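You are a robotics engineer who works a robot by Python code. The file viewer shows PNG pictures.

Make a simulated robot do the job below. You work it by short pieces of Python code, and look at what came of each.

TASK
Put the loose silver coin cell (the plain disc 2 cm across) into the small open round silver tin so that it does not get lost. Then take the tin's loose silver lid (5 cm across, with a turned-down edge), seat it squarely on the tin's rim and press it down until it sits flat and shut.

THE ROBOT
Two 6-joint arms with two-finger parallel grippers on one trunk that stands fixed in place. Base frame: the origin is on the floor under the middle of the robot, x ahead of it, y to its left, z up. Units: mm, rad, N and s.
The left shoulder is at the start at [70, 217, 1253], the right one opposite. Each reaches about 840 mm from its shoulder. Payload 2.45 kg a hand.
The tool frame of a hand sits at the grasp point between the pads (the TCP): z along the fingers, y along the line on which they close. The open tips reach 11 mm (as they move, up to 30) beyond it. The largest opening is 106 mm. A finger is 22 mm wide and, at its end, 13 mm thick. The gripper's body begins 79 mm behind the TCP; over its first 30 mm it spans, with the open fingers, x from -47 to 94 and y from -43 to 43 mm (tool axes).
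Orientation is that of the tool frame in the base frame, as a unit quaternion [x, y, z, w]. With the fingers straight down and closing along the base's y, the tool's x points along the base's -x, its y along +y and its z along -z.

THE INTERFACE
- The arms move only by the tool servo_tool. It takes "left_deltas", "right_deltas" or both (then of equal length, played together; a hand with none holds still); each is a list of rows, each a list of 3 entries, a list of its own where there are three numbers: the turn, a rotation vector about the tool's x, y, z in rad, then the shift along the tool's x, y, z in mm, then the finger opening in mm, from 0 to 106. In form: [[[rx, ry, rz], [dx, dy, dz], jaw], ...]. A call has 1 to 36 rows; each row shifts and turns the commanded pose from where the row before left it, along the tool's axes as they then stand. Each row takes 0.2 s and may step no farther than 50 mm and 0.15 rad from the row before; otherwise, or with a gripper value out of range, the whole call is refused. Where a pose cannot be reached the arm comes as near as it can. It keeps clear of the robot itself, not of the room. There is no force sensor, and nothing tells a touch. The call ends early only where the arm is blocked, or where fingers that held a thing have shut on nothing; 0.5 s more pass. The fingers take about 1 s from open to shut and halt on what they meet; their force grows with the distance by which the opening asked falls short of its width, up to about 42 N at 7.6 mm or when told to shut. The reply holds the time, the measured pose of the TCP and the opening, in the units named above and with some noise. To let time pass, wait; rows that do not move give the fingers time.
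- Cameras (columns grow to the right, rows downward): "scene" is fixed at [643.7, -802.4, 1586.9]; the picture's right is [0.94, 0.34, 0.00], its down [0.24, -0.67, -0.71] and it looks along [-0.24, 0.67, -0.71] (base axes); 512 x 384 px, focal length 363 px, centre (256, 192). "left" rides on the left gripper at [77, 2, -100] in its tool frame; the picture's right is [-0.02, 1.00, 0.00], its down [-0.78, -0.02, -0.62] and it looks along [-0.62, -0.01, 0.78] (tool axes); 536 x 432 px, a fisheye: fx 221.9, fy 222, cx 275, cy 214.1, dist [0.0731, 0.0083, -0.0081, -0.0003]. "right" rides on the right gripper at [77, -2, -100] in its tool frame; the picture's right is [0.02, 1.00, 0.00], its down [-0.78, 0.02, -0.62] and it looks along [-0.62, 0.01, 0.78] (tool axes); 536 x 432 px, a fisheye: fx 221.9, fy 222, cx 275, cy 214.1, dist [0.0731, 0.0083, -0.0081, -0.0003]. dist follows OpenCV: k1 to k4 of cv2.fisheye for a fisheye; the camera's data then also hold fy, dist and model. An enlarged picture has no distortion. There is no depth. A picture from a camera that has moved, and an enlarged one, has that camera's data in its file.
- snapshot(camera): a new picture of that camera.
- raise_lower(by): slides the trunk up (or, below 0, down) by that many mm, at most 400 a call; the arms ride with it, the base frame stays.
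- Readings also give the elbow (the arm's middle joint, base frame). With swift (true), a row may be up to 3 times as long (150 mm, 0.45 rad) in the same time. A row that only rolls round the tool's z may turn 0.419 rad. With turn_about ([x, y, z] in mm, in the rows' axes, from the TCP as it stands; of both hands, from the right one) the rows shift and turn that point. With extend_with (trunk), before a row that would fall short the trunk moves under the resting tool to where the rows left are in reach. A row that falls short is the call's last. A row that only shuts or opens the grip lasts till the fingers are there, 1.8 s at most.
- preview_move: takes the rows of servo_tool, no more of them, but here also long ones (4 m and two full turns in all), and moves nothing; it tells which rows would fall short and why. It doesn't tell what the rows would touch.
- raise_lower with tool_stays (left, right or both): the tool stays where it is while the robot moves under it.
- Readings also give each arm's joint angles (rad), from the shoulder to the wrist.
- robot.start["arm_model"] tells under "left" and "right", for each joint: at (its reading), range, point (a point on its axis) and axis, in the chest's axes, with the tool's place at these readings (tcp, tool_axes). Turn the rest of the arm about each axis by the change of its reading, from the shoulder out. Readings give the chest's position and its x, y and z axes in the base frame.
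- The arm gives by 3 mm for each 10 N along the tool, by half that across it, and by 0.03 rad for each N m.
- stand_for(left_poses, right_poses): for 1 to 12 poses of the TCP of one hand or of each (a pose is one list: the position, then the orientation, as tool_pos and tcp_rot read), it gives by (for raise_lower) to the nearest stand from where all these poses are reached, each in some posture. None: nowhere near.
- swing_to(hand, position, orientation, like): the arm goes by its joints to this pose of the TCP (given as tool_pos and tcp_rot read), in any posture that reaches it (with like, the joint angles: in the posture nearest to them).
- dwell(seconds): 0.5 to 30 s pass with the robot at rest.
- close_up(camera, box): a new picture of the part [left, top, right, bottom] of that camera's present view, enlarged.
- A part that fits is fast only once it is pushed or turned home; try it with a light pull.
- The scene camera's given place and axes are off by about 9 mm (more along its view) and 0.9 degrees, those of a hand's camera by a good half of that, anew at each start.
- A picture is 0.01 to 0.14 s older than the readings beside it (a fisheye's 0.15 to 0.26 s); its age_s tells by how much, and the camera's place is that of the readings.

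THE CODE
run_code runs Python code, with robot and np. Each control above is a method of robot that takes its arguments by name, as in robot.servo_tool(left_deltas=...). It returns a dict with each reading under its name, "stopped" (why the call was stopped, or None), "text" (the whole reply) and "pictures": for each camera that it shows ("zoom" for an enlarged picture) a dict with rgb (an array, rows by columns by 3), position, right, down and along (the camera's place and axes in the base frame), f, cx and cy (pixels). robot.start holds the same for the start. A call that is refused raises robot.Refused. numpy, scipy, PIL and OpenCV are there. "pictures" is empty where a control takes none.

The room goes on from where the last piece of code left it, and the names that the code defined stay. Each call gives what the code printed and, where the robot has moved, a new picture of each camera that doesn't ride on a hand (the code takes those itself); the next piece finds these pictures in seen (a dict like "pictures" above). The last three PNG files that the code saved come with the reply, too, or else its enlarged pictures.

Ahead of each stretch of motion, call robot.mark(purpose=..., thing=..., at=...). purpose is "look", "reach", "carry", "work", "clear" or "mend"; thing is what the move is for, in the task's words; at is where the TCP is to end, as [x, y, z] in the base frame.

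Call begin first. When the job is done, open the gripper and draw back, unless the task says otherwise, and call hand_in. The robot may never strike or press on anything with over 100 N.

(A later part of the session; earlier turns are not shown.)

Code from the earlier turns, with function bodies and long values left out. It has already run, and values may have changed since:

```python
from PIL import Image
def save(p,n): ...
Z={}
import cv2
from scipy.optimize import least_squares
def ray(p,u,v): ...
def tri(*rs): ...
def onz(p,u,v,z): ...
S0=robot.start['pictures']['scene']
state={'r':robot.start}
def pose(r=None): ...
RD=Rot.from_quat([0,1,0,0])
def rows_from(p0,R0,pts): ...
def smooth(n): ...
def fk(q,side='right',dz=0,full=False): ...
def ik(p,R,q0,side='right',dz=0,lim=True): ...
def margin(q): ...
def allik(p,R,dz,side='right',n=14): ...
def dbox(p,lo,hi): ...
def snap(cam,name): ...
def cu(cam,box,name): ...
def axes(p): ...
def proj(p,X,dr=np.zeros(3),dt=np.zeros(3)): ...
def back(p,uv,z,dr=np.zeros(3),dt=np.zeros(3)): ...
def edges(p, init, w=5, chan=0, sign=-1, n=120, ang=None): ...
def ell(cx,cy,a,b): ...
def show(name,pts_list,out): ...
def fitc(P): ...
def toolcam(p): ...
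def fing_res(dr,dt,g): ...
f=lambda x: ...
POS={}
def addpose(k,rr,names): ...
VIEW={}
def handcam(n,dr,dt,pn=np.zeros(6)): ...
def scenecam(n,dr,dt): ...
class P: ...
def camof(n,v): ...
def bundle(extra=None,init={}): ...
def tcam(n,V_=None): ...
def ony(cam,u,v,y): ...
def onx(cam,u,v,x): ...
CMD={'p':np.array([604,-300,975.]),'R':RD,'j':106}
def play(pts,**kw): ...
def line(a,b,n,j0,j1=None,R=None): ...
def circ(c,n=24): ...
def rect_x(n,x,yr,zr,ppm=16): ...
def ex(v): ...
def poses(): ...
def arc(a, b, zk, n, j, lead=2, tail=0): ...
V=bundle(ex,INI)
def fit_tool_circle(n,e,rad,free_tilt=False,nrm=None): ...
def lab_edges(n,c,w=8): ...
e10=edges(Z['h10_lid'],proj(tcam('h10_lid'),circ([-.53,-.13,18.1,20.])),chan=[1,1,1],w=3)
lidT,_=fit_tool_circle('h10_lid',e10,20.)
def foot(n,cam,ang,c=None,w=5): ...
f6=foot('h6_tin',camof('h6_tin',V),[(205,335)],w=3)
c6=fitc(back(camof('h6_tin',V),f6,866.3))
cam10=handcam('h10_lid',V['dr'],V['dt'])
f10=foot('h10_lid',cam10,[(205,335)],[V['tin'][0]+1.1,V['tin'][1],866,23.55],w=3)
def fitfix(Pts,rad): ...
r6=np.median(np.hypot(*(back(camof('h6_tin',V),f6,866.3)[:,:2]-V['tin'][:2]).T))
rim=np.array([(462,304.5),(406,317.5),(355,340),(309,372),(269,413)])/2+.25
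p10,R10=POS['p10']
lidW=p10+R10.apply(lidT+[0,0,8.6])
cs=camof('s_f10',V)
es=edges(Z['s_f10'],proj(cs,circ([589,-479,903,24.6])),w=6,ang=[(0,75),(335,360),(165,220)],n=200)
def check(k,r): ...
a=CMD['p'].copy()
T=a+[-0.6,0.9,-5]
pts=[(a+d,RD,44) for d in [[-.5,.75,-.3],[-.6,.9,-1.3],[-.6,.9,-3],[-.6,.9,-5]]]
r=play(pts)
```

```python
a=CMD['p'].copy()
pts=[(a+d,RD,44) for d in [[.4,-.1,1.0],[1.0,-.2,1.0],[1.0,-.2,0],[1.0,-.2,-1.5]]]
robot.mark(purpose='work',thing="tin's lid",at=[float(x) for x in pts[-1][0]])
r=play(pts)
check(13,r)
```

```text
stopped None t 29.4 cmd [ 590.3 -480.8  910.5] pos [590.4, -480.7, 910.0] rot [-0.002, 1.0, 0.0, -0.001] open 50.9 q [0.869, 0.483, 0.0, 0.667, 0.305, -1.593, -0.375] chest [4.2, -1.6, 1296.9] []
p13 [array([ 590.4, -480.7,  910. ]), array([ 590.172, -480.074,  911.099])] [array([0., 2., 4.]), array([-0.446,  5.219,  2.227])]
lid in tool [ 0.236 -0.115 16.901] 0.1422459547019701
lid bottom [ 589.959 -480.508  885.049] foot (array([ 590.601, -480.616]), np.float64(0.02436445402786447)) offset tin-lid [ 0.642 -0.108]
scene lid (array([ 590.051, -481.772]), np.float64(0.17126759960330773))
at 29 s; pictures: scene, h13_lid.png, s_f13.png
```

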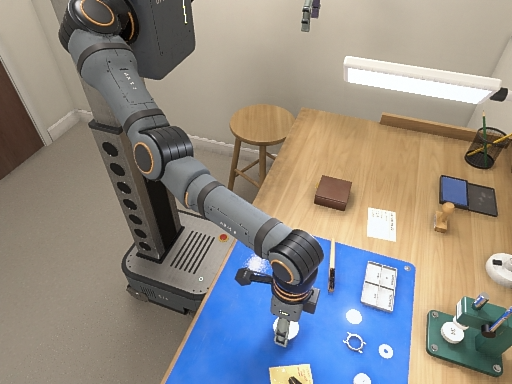

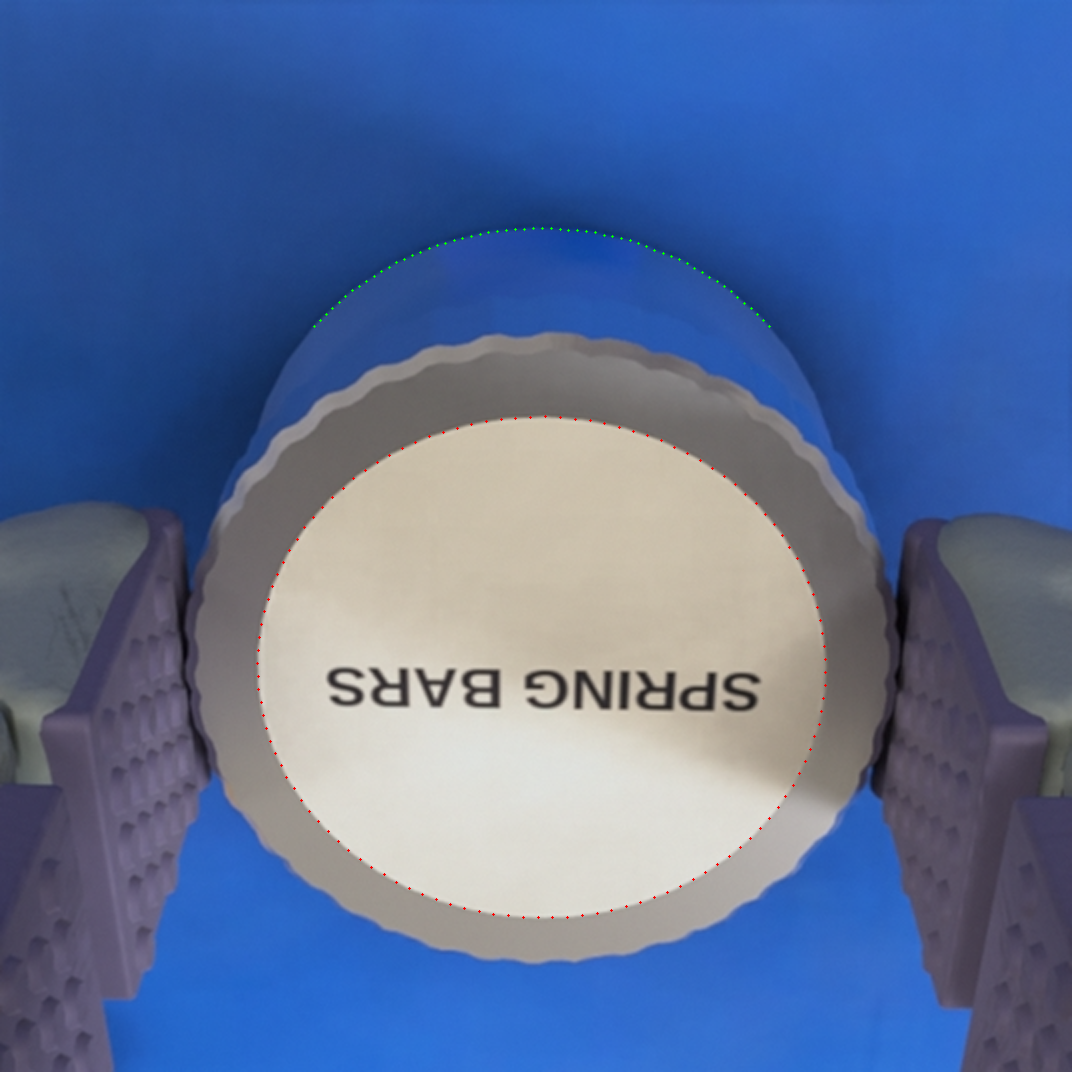

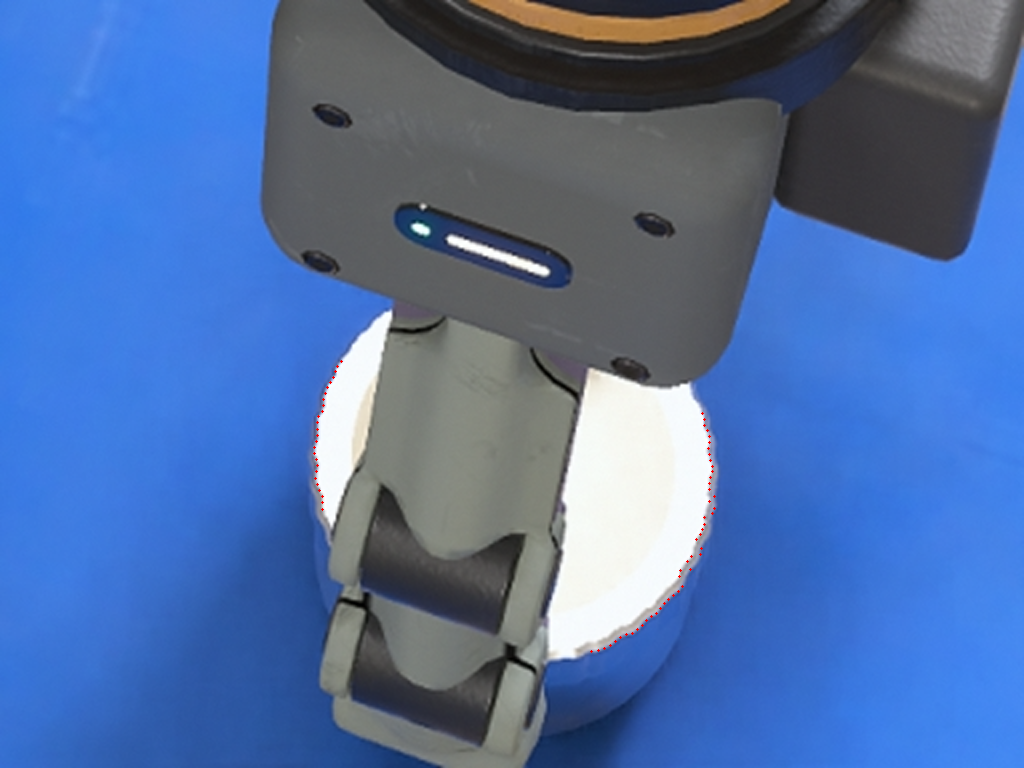

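```python
def fit_tilt(n,e,rad=20.,cam=None,x0=[-.5,-.1,18]):
    cam=cam or tcam(n);o=cam['position'];D=np.array([ray(cam,u,v)[1] for u,v in e])
    def f(x):
        nn=np.array([x[3],x[4],1.]);nn/=np.linalg.norm(nn);t=((x[:3]-o)@nn)/(D@nn);X=o+D*t[:,None]
        return (np.linalg.norm(X-x[:3],axis=1)-rad)
    s=least_squares(f,[*x0,0,0],loss='soft_l1',f_scale=.05,bounds=([-np.inf]*3+[-.4,-.4],[np.inf]*3+[.4,.4]),x_scale=[1,1,1,.02,.02]);return s.x,np.median(np.abs(s.fun))
for k in [10,11,12,13]:
    n='h%d_lid'%k;e=edges(Z[n],proj(tcam(n),circ([-.5,-.1,18,20.])),chan=[1,1,1],w=5)
    print(k,fit_tilt(n,e))
```

```text
10 (array([-0.498, -0.118, 18.034, -0.001,  0.002]), np.float64(0.013585665238171174))
11 (array([-0.499, -0.119, 18.038, -0.001,  0.001]), np.float64(0.014893927245980265))
12 (array([-0.508, -0.119, 18.057, -0.001,  0.002]), np.float64(0.014879474826422268))
13 (array([-0.372, -0.118, 18.039, -0.034,  0.001]), np.float64(0.013769669602261558))
at 29 s; pictures: none, as the robot has not moved
```

```python
a=CMD['p'].copy();T=np.array([a[0],a[1],899.0])
robot.mark(purpose='work',thing="tin's lid",at=[float(a[0]),float(a[1]),907.0])
r=play(line(a,T,6,44)+[(T,RD,44)])
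state['lidT']=lidT
check(14,r)
n='h14_lid';e=edges(Z[n],proj(tcam(n),circ([-.5,-.1,18,20.])),chan=[1,1,1],w=6);print(fit_tilt(n,e))
```

```text
stopped None t 30.8 cmd [ 590.3 -480.8  899. ] pos [589.0, -481.2, 906.1] rot [-0.001, 1.0, -0.002, -0.001] open 50.9 q [0.89, 0.476, 0.0, 0.62, 0.291, -1.566, -0.384] chest [1.4, 1.5, 1297.4] []
p14 [array([ 589. , -481.2,  906.1]), array([ 590.521, -479.196,  907.761])] [array([-4.,  2.,  2.]), array([-2.578,  1.745,  2.108])]
lid in tool [-0.376 -0.119 17.796] 0.02003193983289911
lid bottom [ 590.088 -480.403  880.534] foot (array([ 590.067, -480.421]), np.float64(0.03284579905785989)) offset tin-lid [-0.021 -0.019]
scene lid (array([ 590.516, -481.304]), np.float64(0.20115664360342933))
(array([-0.474, -0.123, 17.981, -0.005,  0.002]), np.float64(0.013301000572084831))
at 31 s; pictures: scene, h14_lid.png, s_f14.png
```

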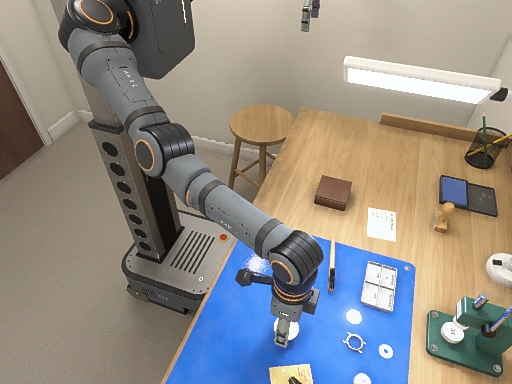

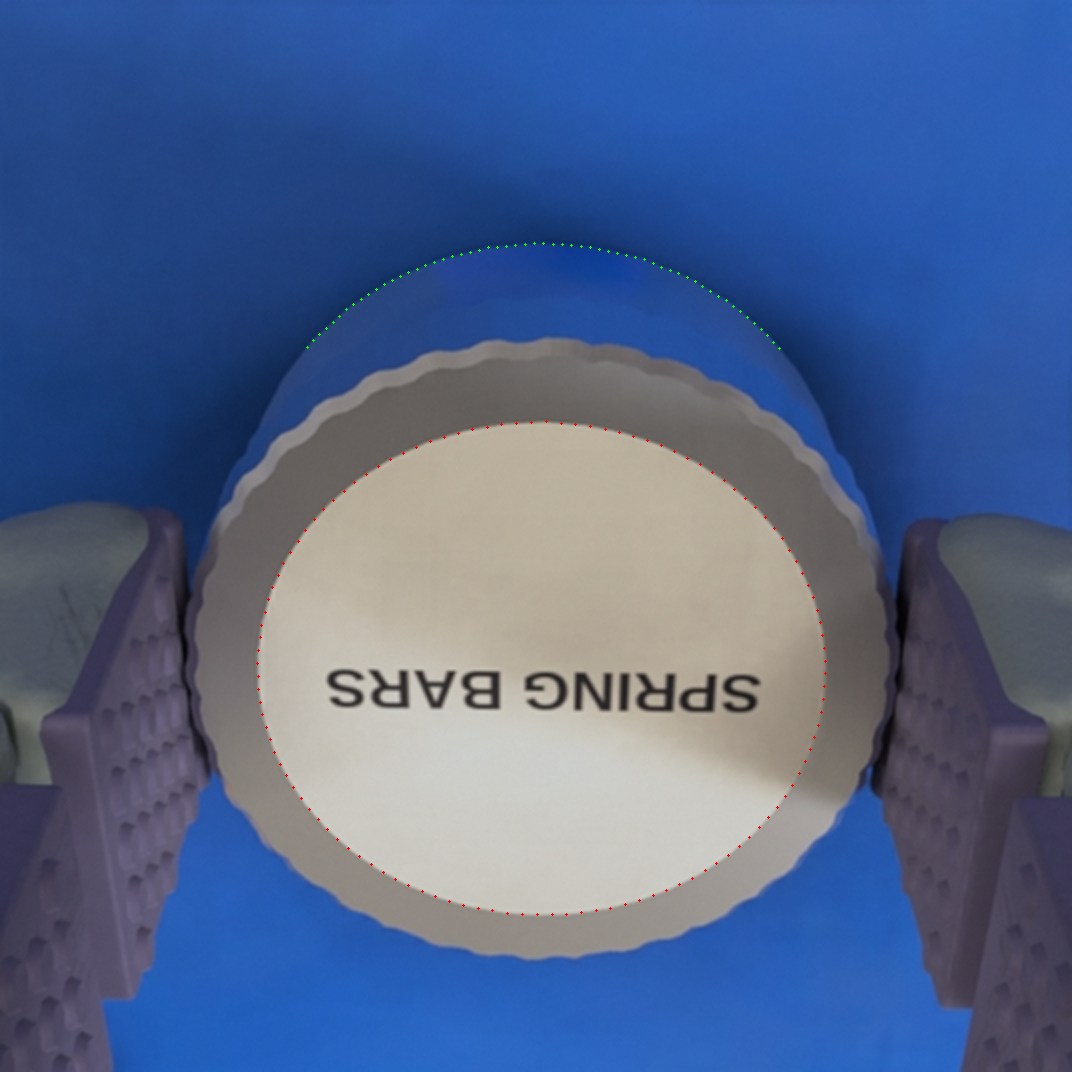

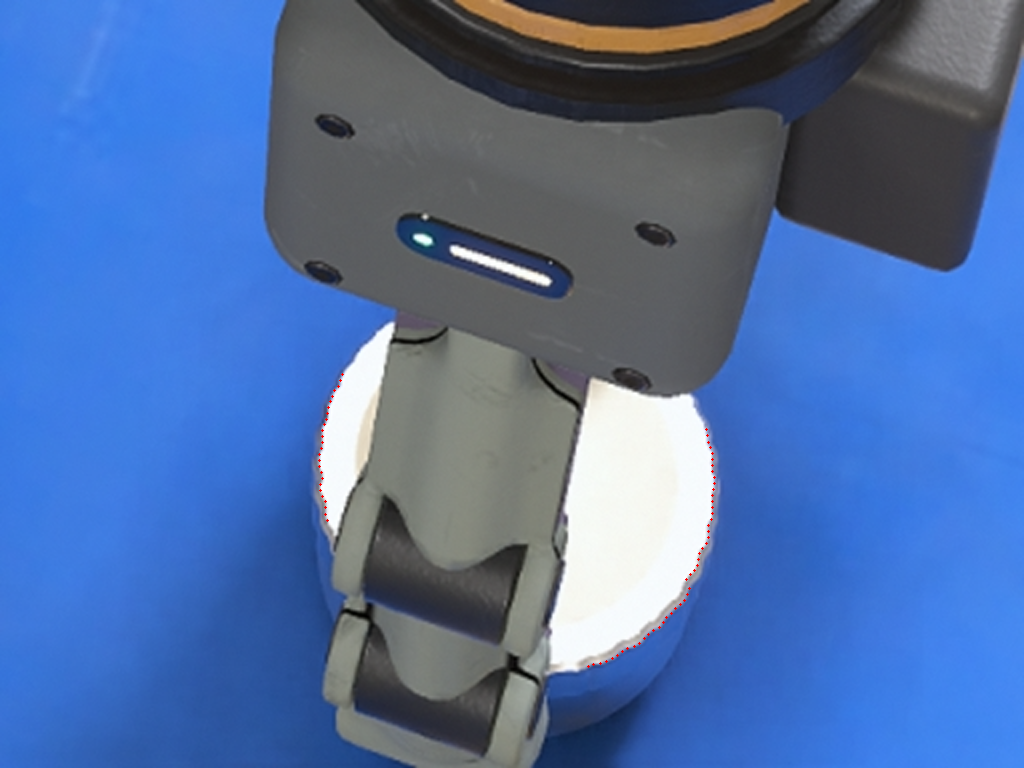

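```python
a=CMD['p'].copy();T=np.array([a[0],a[1],911.0])
robot.mark(purpose='work',thing="tin's lid",at=[float(x) for x in T])
r=play(line(a,T,5,44))
check(15,r)
for k in [13,14,15]:
    n='h%d_lid'%k;f=edges(Z[n],proj(tcam(n),circ([-.5,-.1,41.5,23.6])),chan=[0,.5,1],w=10,ang=[(262,278)],n=200);print(k,'foot row',np.median(f[:,1]))
```

```text
stopped None t 32.2 cmd [ 590.3 -480.8  911. ] pos [591.3, -480.1, 910.6] rot [0.0, 1.0, 0.0, -0.002] open 50.9 q [0.873, 0.482, 0.0, 0.665, 0.302, -1.595, -0.375] chest [5.1, -1.0, 1297.3] []
p15 [array([ 591.3, -480.1,  910.6]), array([ 590.873, -480.35 ,  911.152])] [array([0., 4., 0.]), array([0.284, 3.236, 1.586])]
lid in tool [-0.42  -0.114 17.866] 0.01459388375327748
lid bottom [ 591.411 -480.335  884.409] foot (array([ 592.469, -480.317]), np.float64(0.027776360274803125)) offset tin-lid [1.058 0.018]
scene lid (array([ 590.796, -481.174]), np.float64(0.22755762619750897))
13 foot row 114.72931389541677
14 foot row 122.41636652589162
15 foot row 122.21674367193029
at 32 s; pictures: scene, h15_lid.png, s_f15.png
```

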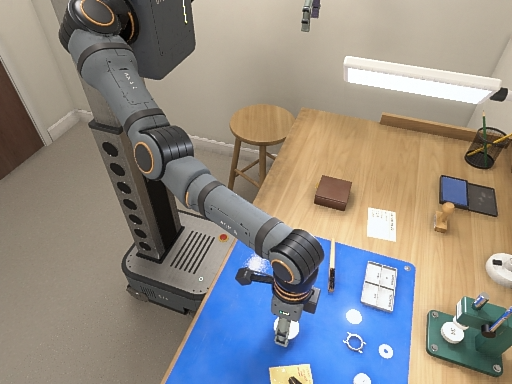

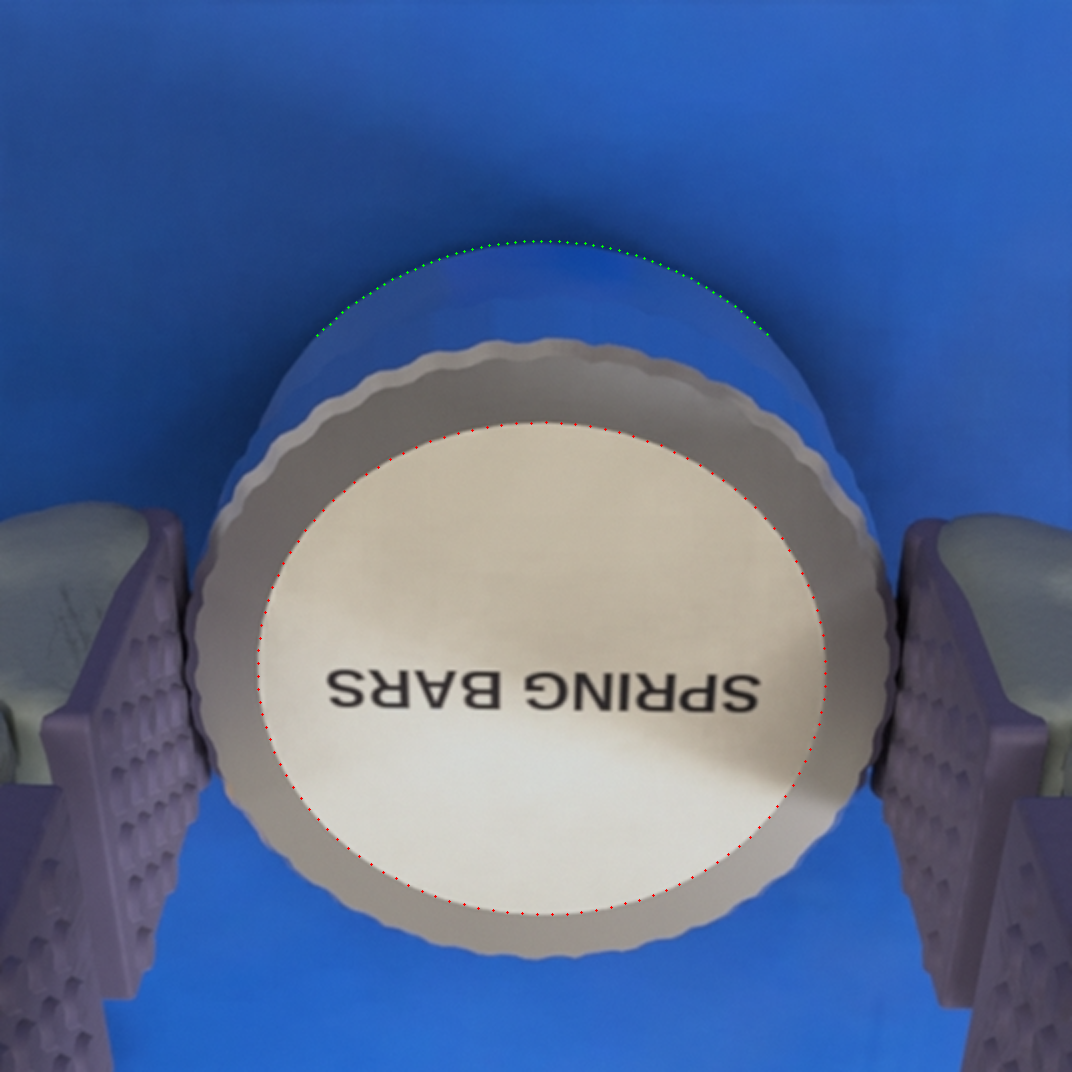

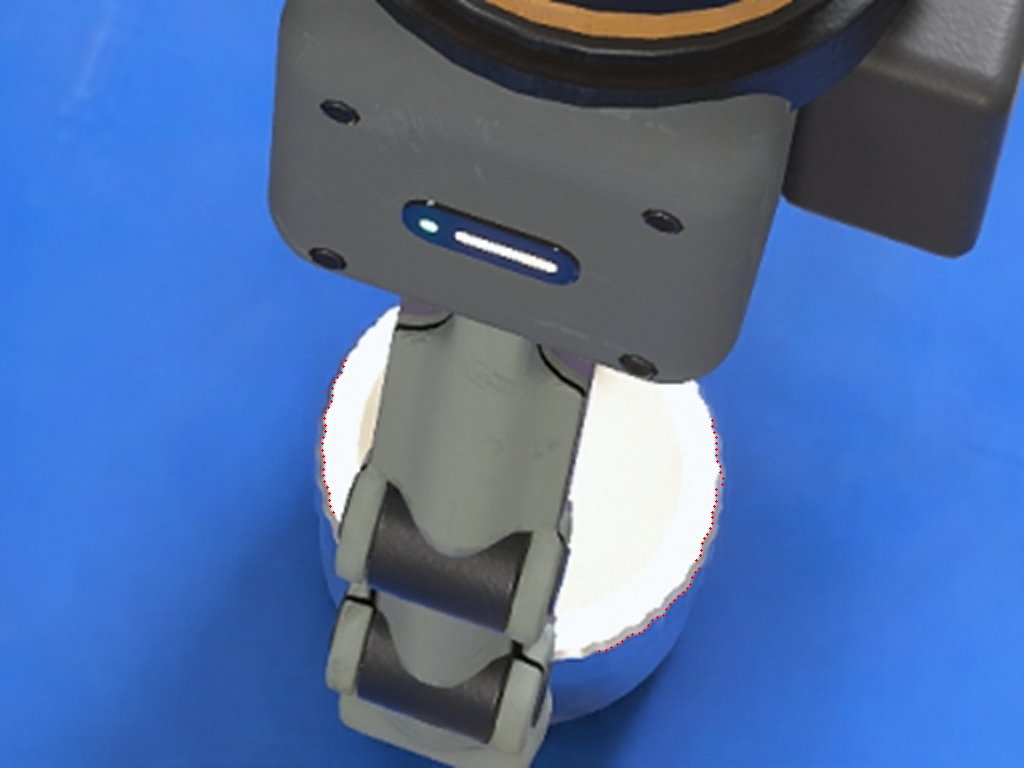

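```python
a=CMD['p'].copy();T=np.array([a[0],a[1],906.0]);U_=np.array([555,-481,1000.])
down=line(a,T,3,44)
up=[(T,RD,62)]+arc(T,U_,[(1/8,910),(.5,957),(7/8,996)],8,[(0,62),(.8,106),(1,106)],lead=2)
pv=robot.preview_move(right_deltas=rows_from(CMD['p'],CMD['R'],down+up))['text'];print(pv)
if 'every row' in pv:
    robot.mark(purpose='carry',thing='tin',at=[float(x) for x in T]);r=play(down)
    robot.mark(purpose='clear',thing="tin's lid",at=[float(x) for x in U_]);r=play(up)
    snap('right','h16');cu('right',[230,125,316,211],'h16_lid');cu('scene',[254,303,318,351],'s_f16');addpose('p16',r,['h16_lid'])
```

```text
every row is in reach
stopped None t 33.0 cmd [ 590.3 -480.8  906. ] pos [590.7, -481.9, 907.6] rot [-0.001, 1.0, 0.0, -0.002] open 50.9 q [0.876, 0.48, 0.0, 0.646, 0.3, -1.58, -0.379] chest [5.2, -1.1, 1297.3] []
stopped None t 35.5 cmd [ 555. -481. 1000.] pos [554.4, -480.2, 1000.9] rot [-0.001, 1.0, 0.0, -0.002] open 105.5 q [0.719, 0.611, 0.0, 1.138, 0.476, -1.916, -0.26] chest [5.1, -1.3, 1297.3] []
p16 [array([ 554.4, -480.2, 1000.9]), array([ 554.493, -479.865, 1001.046])] [array([0., 4., 2.]), array([0.74 , 2.021, 2.093])]
at 36 s; pictures: scene, h16.png, h16_lid.png, s_f16.png
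```

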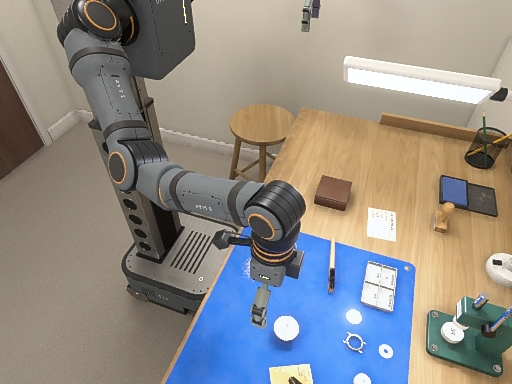

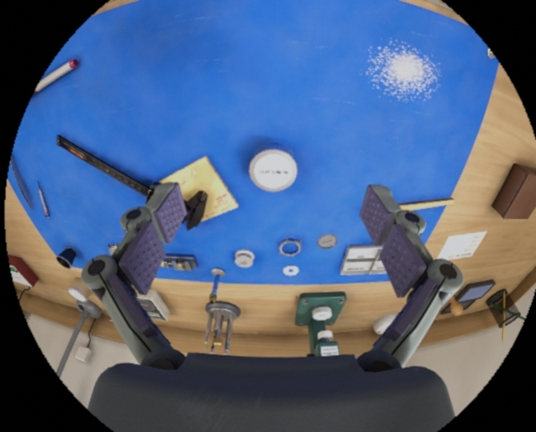

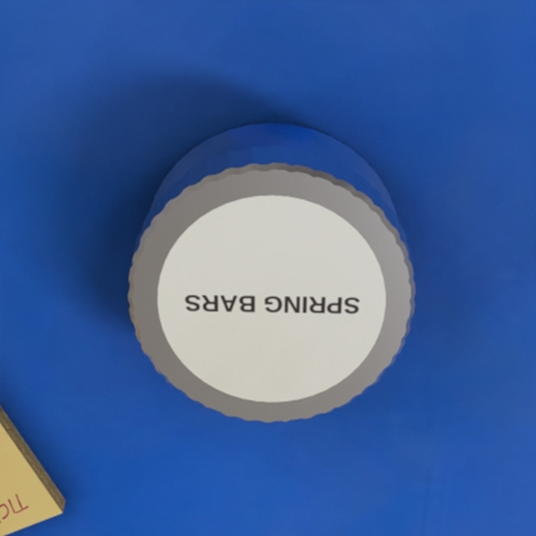

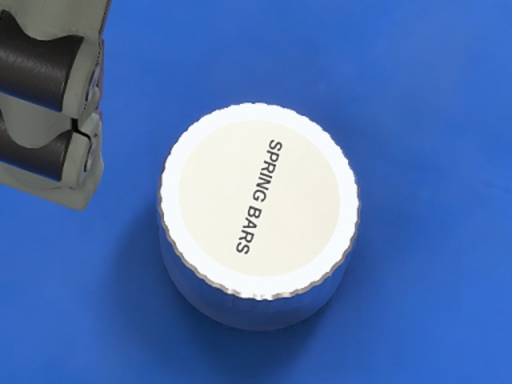

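```python
e=edges(Z['h16_lid'],ell(272,298,114,103),chan=[1,1,1],w=4)
print('hand',fit_tilt('h16_lid',e,cam=handcam('h16_lid',V['dr'],V['dt']),x0=[590,-481,889]),'open rim was',V['tin'])
es=edges(Z['s_f16'],ell(260,198,81,78),chan=[0,0,-1],w=4)
print('scene',fit_tilt('s_f16',es,cam=camof('s_f16',V),x0=[590,-481,889]),fitc(back(camof('s_f16',V),es,889)))
s1=snap('scene','s_end')
Image.fromarray(np.hstack([S0['rgb'],s1['rgb']])).save('a.png')
```

```text
hand (array([ 591.273, -480.191,  891.471,    0.003,   -0.004]), np.float64(0.014134507230616933)) open rim was [ 589.897 -480.563  888.115   23.965]
scene (array([ 590.655, -480.933,  889.504,    0.003,    0.007]), np.float64(0.028451418116752336)) (array([ 590.613, -480.71 ,   19.984]), np.float64(0.031054461333130945))
at 36 s; pictures: s_end.png, a.png
```

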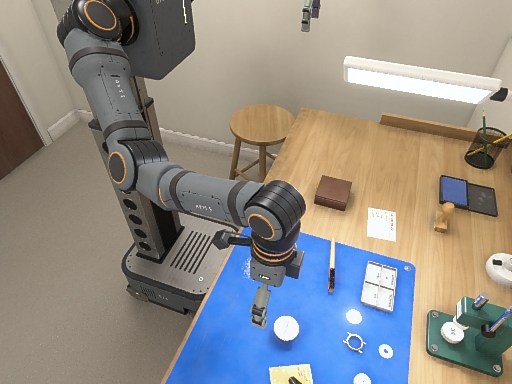

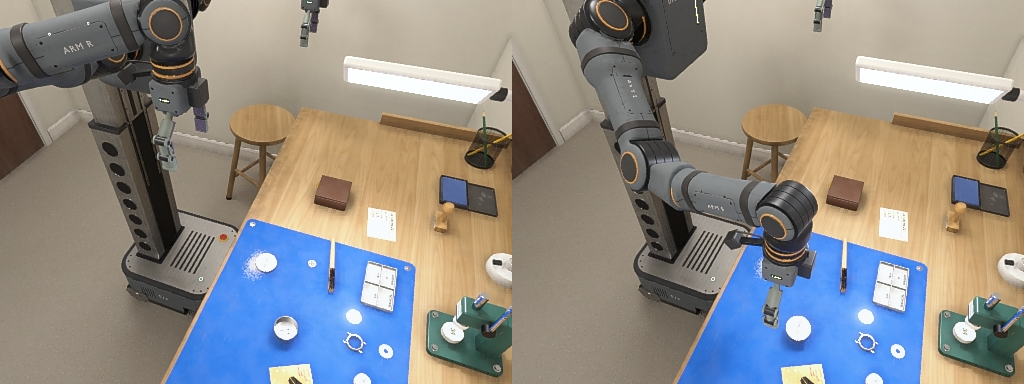

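```python
cam=handcam('h16_lid',V['dr'],V['dt'])
cl=fitc(back(cam,e,889))[0]
f=foot('h16_lid',cam,[(215,325)],[cl[0],cl[1],866,23.6],w=5);fc=fitfix(back(cam,f,866.3),r6);print('foot',fc)
for z in [888,889,890,891,892]: print(z,fitc(back(cam,e,z))[0])
```

```text
foot (array([ 591.94 , -480.166]), np.float64(0.04766562327912638))
888 [ 593.049 -480.185   20.317]
889 [ 592.536 -480.184   20.22 ]
890 [ 592.022 -480.184   20.124]
891 [ 591.509 -480.184   20.028]
892 [ 590.995 -480.184   19.932]
at 36 s; pictures: none, as the robot has not moved
```

```python
def height(n,e,f,k):
    cam=handcam(n,V['dr'],V['dt'])
    zs=np.arange(880,900,.25);rs=np.array([fitc(back(cam,e,z))[0] for z in zs]);z=np.interp(-20.0,-rs[:,2],zs);c=fitc(back(cam,e,z))[0]
    s=least_squares(lambda h:np.hypot(*(back(cam,f,z-h[0])[:,:2]-c[:2]).T)-r6,[22],loss='soft_l1',f_scale=.05)
    print(k,'top z',round(z,2),'height',s.x,np.median(np.abs(s.fun)))
for k in [13,14,15]:
    n='h%d_lid'%k;e_=edges(Z[n],proj(tcam(n),circ([-.5,-.1,18,20.])),chan=[1,1,1],w=5)
    f_=edges(Z[n],proj(tcam(n),circ([-.5,-.1,41 if k>13 else 44,23.7])),chan=[0,.5,1],w=4,ang=[(225,315)],n=200);height(n,e_,f_,k)
height('h16_lid',e,f,16)
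cu('right',[243,138,303,198],'h17_lid');VIEW['h17_lid']='p16';cam=handcam('h17_lid',V['dr'],V['dt'])
e_=edges(Z['h17_lid'],proj(cam,circ([591.5,-480.18,891,20.03])),chan=[1,1,1],w=4);f_=foot('h17_lid',cam,[(215,325)],[591.9,-480.17,866.3,23.7],w=5);height('h17_lid',e_,f_,17)
show('h17_lid',[e_,f_],'a.png')
im=Z['h17_lid']['rgb'][20:200,100:440].astype(float);im=np.clip((im-[10,40,90])*[3,3,2.5],0,255).astype(np.uint8);Image.fromarray(cv2.resize(im,None,fx=3,fy=3,interpolation=cv2.INTER_CUBIC)).save('b.png')
```

```text
13 top z 893.53 height [25.5] 0.0340793573757594
14 top z 889.07 height [22.951] 0.028051388728123072
15 top z 892.88 height [23.246] 0.02667496362937527
16 top z 891.29 height [23.306] 0.028152960681943284
17 top z 890.95 height [23.353] 0.039734633561405275
at 36 s; pictures: h17_lid.png, a.png, b.png
```

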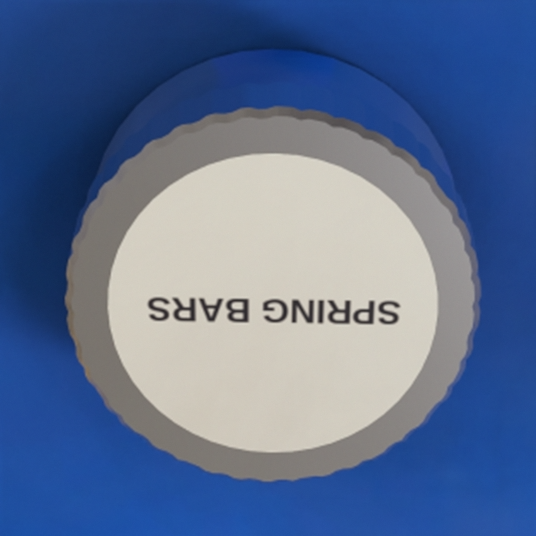

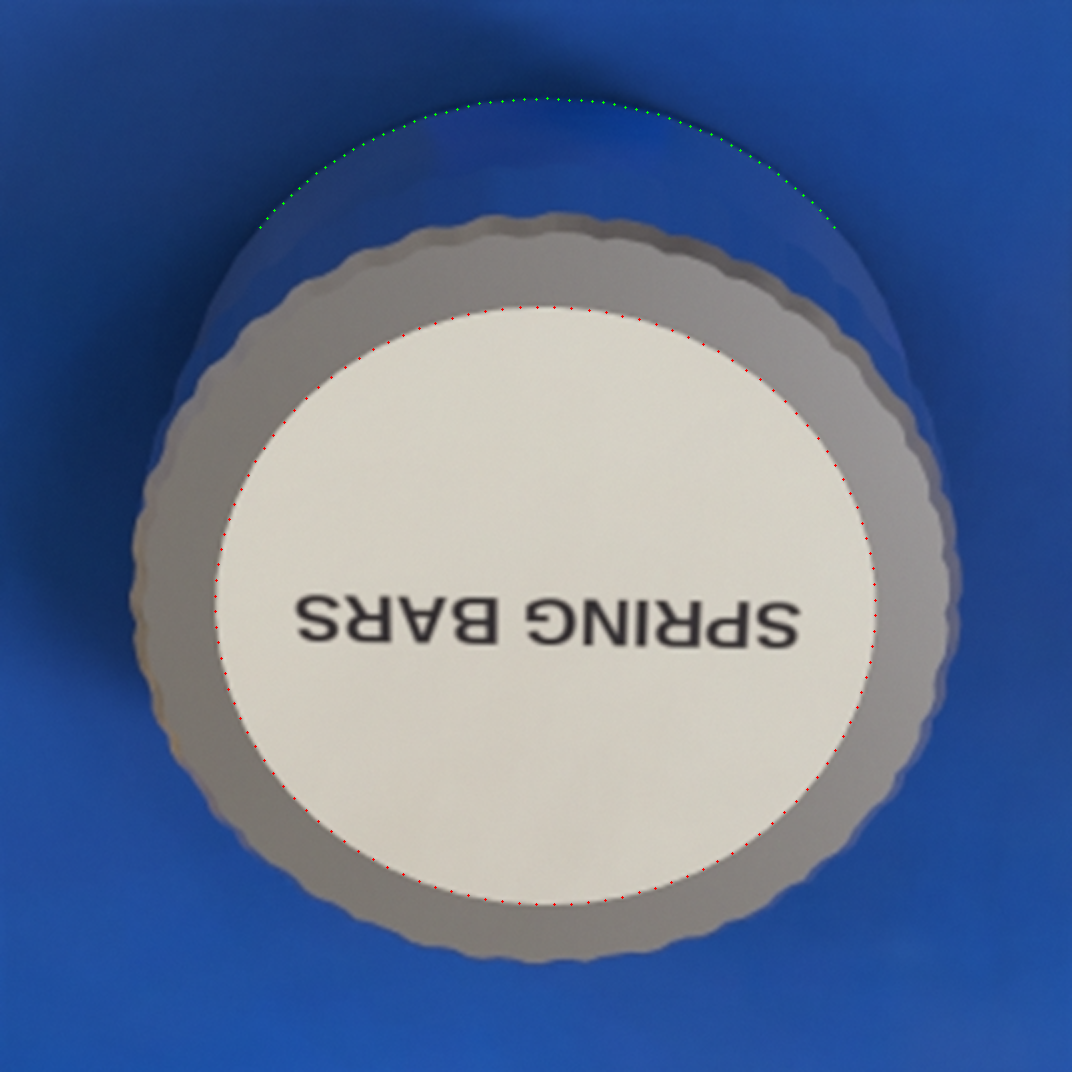

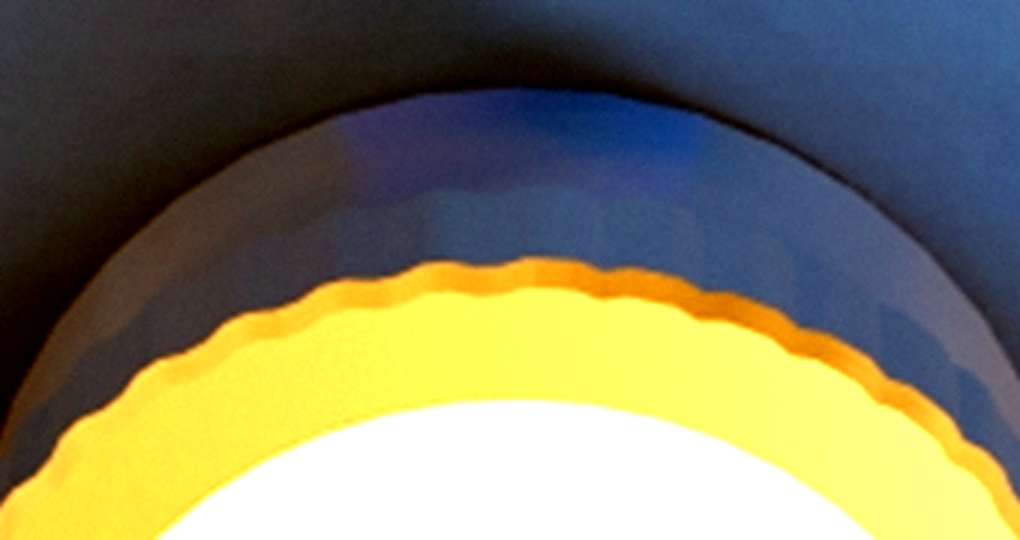

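Request:
hand_in()

```text
Handed in.
```

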